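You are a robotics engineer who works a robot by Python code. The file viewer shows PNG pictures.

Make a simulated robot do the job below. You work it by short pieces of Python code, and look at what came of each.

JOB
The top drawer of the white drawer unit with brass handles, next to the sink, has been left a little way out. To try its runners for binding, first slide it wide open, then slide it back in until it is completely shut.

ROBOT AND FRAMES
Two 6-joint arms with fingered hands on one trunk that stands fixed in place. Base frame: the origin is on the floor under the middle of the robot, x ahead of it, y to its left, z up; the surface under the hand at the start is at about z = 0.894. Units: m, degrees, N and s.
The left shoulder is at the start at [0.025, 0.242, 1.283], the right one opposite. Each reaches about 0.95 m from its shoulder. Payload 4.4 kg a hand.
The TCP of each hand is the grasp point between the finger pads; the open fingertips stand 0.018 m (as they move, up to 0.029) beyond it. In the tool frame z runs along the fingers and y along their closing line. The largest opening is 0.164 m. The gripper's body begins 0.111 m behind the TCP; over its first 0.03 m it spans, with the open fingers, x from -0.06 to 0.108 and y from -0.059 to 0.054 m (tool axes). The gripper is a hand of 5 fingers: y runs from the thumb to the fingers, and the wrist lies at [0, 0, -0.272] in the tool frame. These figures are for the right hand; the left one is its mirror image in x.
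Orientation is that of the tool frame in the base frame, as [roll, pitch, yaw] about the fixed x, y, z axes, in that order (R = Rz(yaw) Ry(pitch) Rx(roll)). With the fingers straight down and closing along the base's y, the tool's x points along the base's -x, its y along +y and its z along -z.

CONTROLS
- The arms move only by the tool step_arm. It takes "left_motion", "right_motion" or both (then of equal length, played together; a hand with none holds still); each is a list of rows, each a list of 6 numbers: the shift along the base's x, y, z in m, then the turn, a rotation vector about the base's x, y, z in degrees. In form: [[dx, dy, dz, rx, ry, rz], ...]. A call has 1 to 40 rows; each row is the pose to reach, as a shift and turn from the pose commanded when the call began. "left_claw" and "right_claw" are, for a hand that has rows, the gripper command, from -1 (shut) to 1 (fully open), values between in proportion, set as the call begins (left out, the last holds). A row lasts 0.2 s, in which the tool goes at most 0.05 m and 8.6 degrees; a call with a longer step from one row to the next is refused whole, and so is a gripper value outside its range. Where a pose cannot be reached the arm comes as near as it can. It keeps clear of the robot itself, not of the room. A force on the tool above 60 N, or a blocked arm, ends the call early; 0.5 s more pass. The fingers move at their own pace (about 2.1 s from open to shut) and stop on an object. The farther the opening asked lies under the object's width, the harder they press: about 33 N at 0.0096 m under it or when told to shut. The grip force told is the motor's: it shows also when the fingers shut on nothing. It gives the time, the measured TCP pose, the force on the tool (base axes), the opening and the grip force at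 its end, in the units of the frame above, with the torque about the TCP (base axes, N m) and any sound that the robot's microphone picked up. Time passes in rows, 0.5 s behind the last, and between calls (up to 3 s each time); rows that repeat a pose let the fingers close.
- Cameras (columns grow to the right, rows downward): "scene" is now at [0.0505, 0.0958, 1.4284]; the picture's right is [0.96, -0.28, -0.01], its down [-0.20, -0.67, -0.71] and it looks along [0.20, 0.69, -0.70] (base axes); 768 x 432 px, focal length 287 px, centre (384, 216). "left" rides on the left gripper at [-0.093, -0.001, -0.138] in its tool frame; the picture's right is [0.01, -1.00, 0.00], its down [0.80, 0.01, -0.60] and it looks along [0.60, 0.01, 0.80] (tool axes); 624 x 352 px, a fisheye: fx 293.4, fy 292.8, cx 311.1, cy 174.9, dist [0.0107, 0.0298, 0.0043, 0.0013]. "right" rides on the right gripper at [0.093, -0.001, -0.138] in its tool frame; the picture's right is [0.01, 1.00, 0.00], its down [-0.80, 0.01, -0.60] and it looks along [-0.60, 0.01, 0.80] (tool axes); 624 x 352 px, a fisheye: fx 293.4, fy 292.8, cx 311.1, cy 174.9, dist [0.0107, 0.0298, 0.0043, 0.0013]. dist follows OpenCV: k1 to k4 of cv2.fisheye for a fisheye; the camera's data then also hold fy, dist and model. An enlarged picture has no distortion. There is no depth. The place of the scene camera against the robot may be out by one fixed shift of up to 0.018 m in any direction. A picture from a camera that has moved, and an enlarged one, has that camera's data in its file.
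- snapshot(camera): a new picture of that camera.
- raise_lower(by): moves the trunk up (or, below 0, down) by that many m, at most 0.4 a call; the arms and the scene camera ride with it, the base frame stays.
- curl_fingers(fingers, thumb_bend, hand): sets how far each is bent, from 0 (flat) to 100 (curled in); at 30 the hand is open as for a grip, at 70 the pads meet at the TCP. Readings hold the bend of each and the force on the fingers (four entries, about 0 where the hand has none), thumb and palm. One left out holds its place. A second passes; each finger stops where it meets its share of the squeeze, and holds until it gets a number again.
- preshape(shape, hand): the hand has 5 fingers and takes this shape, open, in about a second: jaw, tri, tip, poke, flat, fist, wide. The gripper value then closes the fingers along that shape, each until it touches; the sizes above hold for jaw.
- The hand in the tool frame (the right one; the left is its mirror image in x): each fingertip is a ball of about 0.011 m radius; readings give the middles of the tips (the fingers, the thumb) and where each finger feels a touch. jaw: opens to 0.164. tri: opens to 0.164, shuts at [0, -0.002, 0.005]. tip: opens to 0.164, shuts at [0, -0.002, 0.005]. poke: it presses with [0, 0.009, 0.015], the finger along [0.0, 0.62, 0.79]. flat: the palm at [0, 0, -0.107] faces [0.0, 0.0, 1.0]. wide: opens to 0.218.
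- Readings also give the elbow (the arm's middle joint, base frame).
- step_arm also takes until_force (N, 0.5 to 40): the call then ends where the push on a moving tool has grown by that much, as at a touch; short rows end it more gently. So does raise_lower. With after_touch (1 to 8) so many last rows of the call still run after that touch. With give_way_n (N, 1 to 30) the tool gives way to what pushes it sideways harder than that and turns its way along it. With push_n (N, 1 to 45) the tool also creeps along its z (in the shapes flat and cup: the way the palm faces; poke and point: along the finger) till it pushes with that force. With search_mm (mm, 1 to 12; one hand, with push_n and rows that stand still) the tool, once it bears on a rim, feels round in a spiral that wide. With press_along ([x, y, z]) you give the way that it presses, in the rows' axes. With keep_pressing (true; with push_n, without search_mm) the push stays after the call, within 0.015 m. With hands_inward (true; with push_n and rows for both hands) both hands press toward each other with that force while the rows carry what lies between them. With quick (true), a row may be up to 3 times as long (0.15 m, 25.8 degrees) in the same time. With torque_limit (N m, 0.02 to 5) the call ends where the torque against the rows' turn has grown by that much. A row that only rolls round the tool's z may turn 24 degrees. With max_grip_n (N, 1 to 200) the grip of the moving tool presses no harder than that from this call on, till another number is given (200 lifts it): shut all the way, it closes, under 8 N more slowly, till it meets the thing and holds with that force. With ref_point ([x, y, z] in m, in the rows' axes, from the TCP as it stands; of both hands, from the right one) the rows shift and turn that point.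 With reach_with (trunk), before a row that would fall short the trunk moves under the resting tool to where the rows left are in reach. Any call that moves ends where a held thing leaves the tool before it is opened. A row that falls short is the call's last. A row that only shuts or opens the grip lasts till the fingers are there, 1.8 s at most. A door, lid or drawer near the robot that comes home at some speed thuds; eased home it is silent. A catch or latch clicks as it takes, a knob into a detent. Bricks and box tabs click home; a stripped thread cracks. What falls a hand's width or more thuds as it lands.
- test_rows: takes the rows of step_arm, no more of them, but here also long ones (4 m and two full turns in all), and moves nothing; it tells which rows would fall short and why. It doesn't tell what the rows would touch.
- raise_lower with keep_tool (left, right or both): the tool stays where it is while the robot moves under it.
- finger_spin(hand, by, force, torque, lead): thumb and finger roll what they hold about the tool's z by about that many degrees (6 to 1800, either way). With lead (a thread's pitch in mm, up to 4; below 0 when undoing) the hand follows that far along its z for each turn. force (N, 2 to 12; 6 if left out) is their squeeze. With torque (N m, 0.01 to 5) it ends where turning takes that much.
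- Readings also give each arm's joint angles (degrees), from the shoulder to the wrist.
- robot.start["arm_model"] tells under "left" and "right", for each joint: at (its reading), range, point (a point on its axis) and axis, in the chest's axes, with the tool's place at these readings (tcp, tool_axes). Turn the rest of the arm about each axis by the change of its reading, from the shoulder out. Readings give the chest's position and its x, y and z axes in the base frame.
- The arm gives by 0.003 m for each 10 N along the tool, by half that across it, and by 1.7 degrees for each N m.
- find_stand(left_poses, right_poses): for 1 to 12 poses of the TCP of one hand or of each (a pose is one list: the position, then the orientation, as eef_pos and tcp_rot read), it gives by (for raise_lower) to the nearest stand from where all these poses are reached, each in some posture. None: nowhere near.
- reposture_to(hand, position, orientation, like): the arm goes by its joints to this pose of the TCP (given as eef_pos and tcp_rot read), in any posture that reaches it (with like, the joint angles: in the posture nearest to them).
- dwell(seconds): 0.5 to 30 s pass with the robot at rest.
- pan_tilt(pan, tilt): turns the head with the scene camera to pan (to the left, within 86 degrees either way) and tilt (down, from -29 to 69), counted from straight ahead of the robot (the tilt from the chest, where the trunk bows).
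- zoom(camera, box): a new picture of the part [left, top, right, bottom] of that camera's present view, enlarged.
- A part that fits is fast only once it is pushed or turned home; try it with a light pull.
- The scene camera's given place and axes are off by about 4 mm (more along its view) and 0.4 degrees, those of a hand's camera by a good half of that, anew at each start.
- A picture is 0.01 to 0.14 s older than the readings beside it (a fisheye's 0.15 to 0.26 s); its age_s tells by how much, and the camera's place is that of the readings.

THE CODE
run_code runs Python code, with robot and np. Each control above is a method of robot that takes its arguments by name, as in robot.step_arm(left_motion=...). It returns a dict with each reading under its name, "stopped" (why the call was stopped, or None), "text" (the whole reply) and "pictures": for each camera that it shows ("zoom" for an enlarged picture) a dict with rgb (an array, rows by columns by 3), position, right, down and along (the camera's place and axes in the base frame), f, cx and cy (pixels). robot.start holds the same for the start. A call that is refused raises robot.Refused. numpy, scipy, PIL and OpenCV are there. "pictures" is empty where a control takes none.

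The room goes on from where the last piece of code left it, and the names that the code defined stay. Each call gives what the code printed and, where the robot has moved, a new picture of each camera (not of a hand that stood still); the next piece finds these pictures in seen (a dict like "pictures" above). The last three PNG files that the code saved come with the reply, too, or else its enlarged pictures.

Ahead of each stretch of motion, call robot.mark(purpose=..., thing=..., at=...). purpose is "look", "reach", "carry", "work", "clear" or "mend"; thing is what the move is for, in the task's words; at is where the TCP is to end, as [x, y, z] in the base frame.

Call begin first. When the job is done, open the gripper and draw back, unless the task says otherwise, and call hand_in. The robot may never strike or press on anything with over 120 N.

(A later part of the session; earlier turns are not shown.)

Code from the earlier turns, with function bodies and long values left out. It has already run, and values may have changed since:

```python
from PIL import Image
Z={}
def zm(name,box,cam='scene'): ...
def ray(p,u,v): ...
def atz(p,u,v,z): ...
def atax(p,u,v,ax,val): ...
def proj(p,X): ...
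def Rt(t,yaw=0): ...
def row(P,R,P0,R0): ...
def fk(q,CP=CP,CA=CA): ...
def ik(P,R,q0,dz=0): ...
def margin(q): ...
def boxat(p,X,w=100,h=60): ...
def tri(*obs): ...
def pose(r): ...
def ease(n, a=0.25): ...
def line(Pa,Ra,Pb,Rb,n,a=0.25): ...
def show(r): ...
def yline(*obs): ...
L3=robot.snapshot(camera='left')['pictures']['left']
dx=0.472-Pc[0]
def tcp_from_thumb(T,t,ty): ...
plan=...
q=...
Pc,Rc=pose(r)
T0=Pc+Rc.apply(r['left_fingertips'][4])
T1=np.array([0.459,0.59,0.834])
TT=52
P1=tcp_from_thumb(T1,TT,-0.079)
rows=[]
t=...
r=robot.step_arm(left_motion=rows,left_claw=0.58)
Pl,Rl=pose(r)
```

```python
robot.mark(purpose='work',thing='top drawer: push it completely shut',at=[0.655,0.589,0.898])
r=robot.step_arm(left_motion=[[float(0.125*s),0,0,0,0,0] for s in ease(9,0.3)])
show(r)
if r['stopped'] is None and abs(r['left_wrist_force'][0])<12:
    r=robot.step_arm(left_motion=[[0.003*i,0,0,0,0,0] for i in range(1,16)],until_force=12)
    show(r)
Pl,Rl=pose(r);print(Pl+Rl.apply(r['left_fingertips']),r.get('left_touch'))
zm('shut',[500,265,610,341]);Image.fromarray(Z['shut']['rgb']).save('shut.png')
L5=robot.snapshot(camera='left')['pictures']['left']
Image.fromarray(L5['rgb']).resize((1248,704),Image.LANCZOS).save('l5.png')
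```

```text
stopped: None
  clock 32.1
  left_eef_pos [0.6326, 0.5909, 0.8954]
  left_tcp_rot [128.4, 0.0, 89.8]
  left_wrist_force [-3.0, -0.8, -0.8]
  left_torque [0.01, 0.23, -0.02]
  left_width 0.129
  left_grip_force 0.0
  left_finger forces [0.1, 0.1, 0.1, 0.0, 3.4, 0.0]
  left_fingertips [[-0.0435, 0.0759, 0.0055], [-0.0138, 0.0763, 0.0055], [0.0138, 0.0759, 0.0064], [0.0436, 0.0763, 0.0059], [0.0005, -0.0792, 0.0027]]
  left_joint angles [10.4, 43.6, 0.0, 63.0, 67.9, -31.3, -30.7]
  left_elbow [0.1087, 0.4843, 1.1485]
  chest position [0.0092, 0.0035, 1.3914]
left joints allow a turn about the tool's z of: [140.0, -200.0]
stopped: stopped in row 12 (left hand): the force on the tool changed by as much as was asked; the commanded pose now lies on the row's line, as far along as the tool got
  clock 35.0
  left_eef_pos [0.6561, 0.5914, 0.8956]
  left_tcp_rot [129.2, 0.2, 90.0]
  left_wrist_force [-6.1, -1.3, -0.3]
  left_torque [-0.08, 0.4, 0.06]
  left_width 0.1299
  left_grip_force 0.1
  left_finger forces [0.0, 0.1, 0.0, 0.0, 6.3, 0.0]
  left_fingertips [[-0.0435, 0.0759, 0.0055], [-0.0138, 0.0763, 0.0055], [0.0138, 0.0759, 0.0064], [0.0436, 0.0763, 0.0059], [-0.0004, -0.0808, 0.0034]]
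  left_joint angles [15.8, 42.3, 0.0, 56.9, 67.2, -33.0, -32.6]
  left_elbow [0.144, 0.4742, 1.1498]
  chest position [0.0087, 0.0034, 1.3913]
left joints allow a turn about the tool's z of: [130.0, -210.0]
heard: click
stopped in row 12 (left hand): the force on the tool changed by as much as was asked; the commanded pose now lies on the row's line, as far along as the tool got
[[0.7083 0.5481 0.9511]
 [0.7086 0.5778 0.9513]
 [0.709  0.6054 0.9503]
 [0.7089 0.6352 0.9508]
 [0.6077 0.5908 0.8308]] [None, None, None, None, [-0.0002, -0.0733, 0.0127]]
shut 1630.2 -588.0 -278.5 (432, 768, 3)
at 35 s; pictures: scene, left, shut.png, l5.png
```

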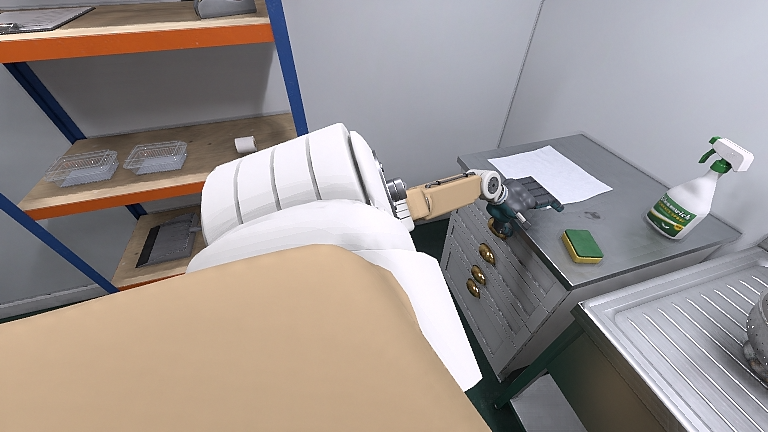

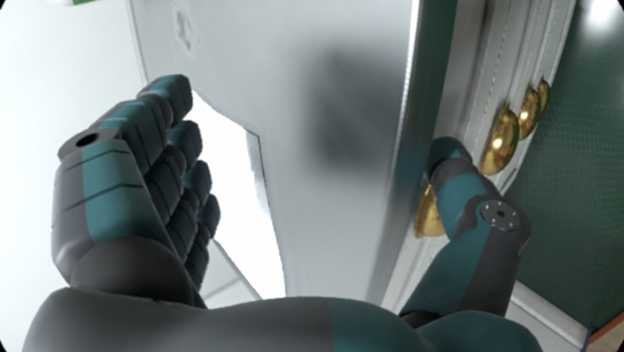

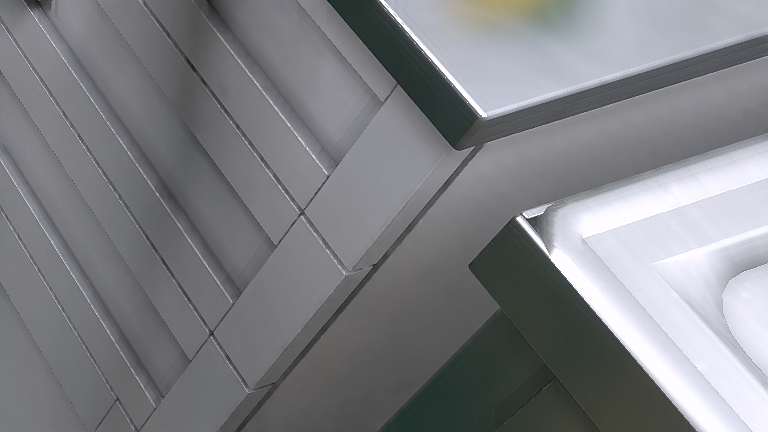

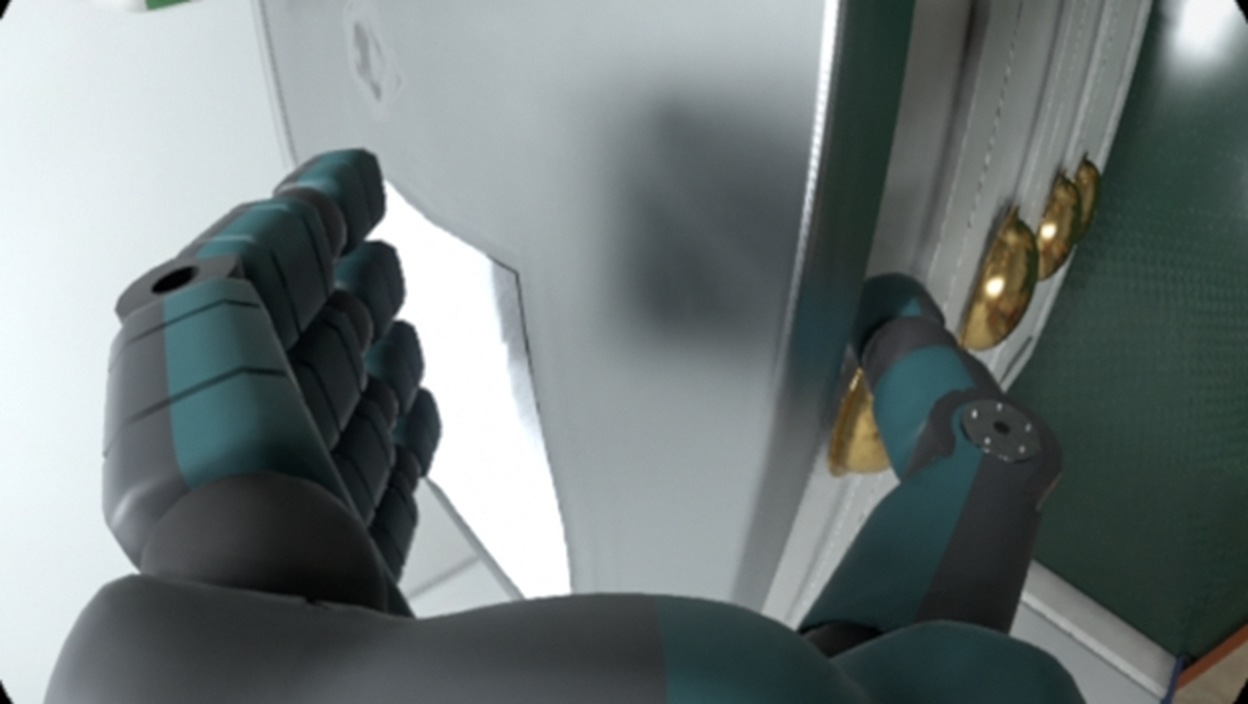

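```python
Pc,Rc=pose(r)
Pe=Pc+[-0.18,0,0.06]
robot.mark(purpose='clear',thing='top drawer',at=list(map(float,Pe)))
rows=line(Pc,Rc,Pe,Rt(38),9,0.3)
t=robot.test_rows(left_motion=rows)['text'];print(t);assert 'every row is in reach' in t
r=robot.step_arm(left_motion=rows,left_claw=1)
show(r)
zm('end',[505,275,585,330]);Image.fromarray(Z['end']['rgb']).save('end.png')
zm('all',[430,120,768,340]);Image.fromarray(Z['all']['rgb']).save('all.png')
```

```text
every row is in reach
left fingertips at the last pose, as now bent (base frame): [[0.542, 0.546, 1.002], [0.542, 0.575, 1.002], [0.542, 0.603, 1.002], [0.542, 0.632, 1.002], [0.419, 0.59, 0.904]]
stopped: None
  clock 37.2
  left_eef_pos [0.48, 0.5893, 0.9579]
  left_tcp_rot [140.5, -0.1, 90.1]
  left_wrist_force [-1.3, -0.3, -0.4]
  left_torque [-0.04, -0.02, 0.02]
  left_width 0.1636
  left_grip_force 0.0
  left_finger forces [0.0, 0.1, 0.0, 0.0, 0.0, 0.1]
  left_fingertips [[-0.043, 0.0929, 0.0059], [-0.0134, 0.0928, 0.005], [0.0142, 0.0924, 0.0061], [0.0427, 0.093, 0.0065], [-0.0004, -0.0965, 0.0044]]
  left_joint angles [-15.5, 66.8, 0.0, 96.7, 63.7, -37.9, 2.9]
  left_elbow [-0.0204, 0.5686, 1.2531]
  chest position [0.0086, 0.003, 1.3903]
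left joints allow a turn about the tool's z of: [170.0, -170.0]
end 2252.7 -880.6 -463.4 (432, 768, 3)
all 563.2 14.0 188.5 (432, 768, 3)
at 37 s; pictures: scene, left, end.png, all.png
```

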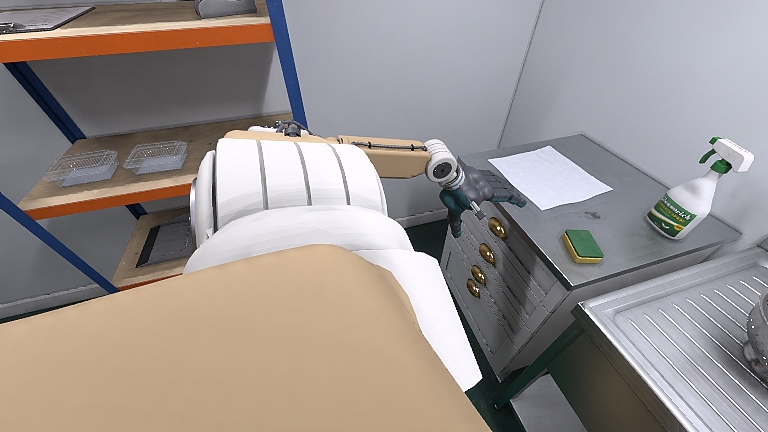

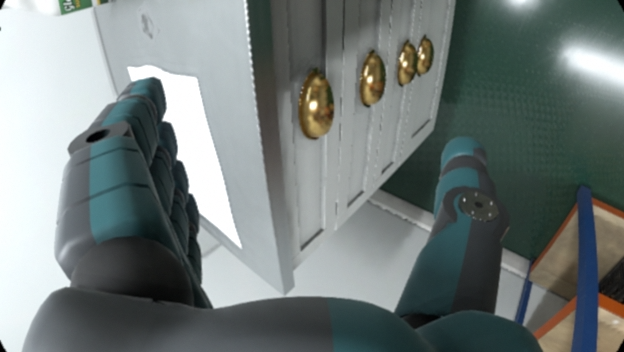

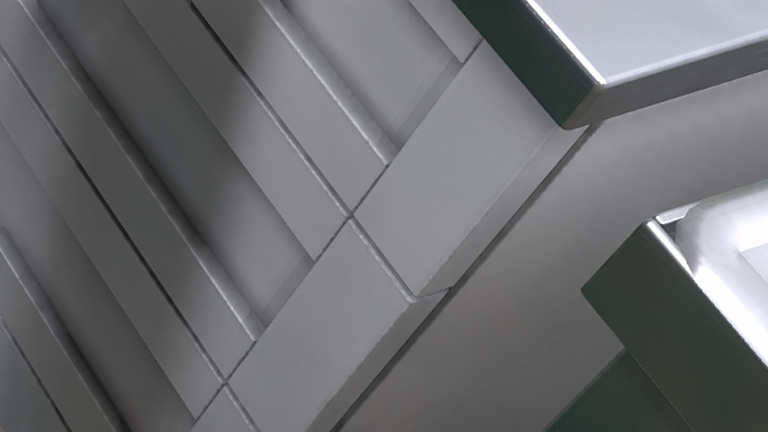

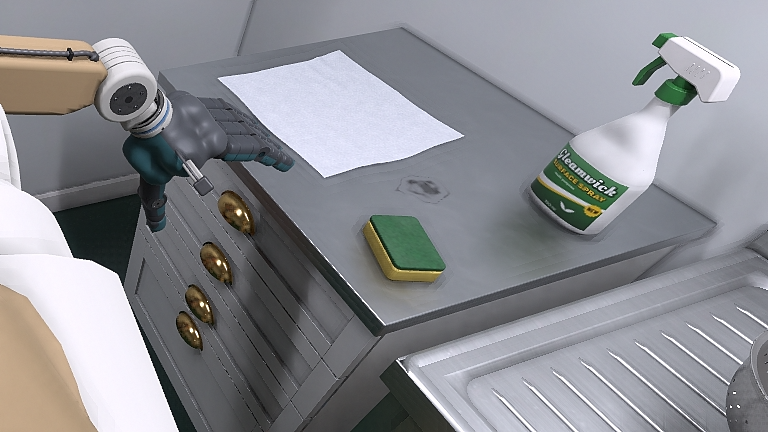

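Request:
hand_in()

```text
Handed in.
```

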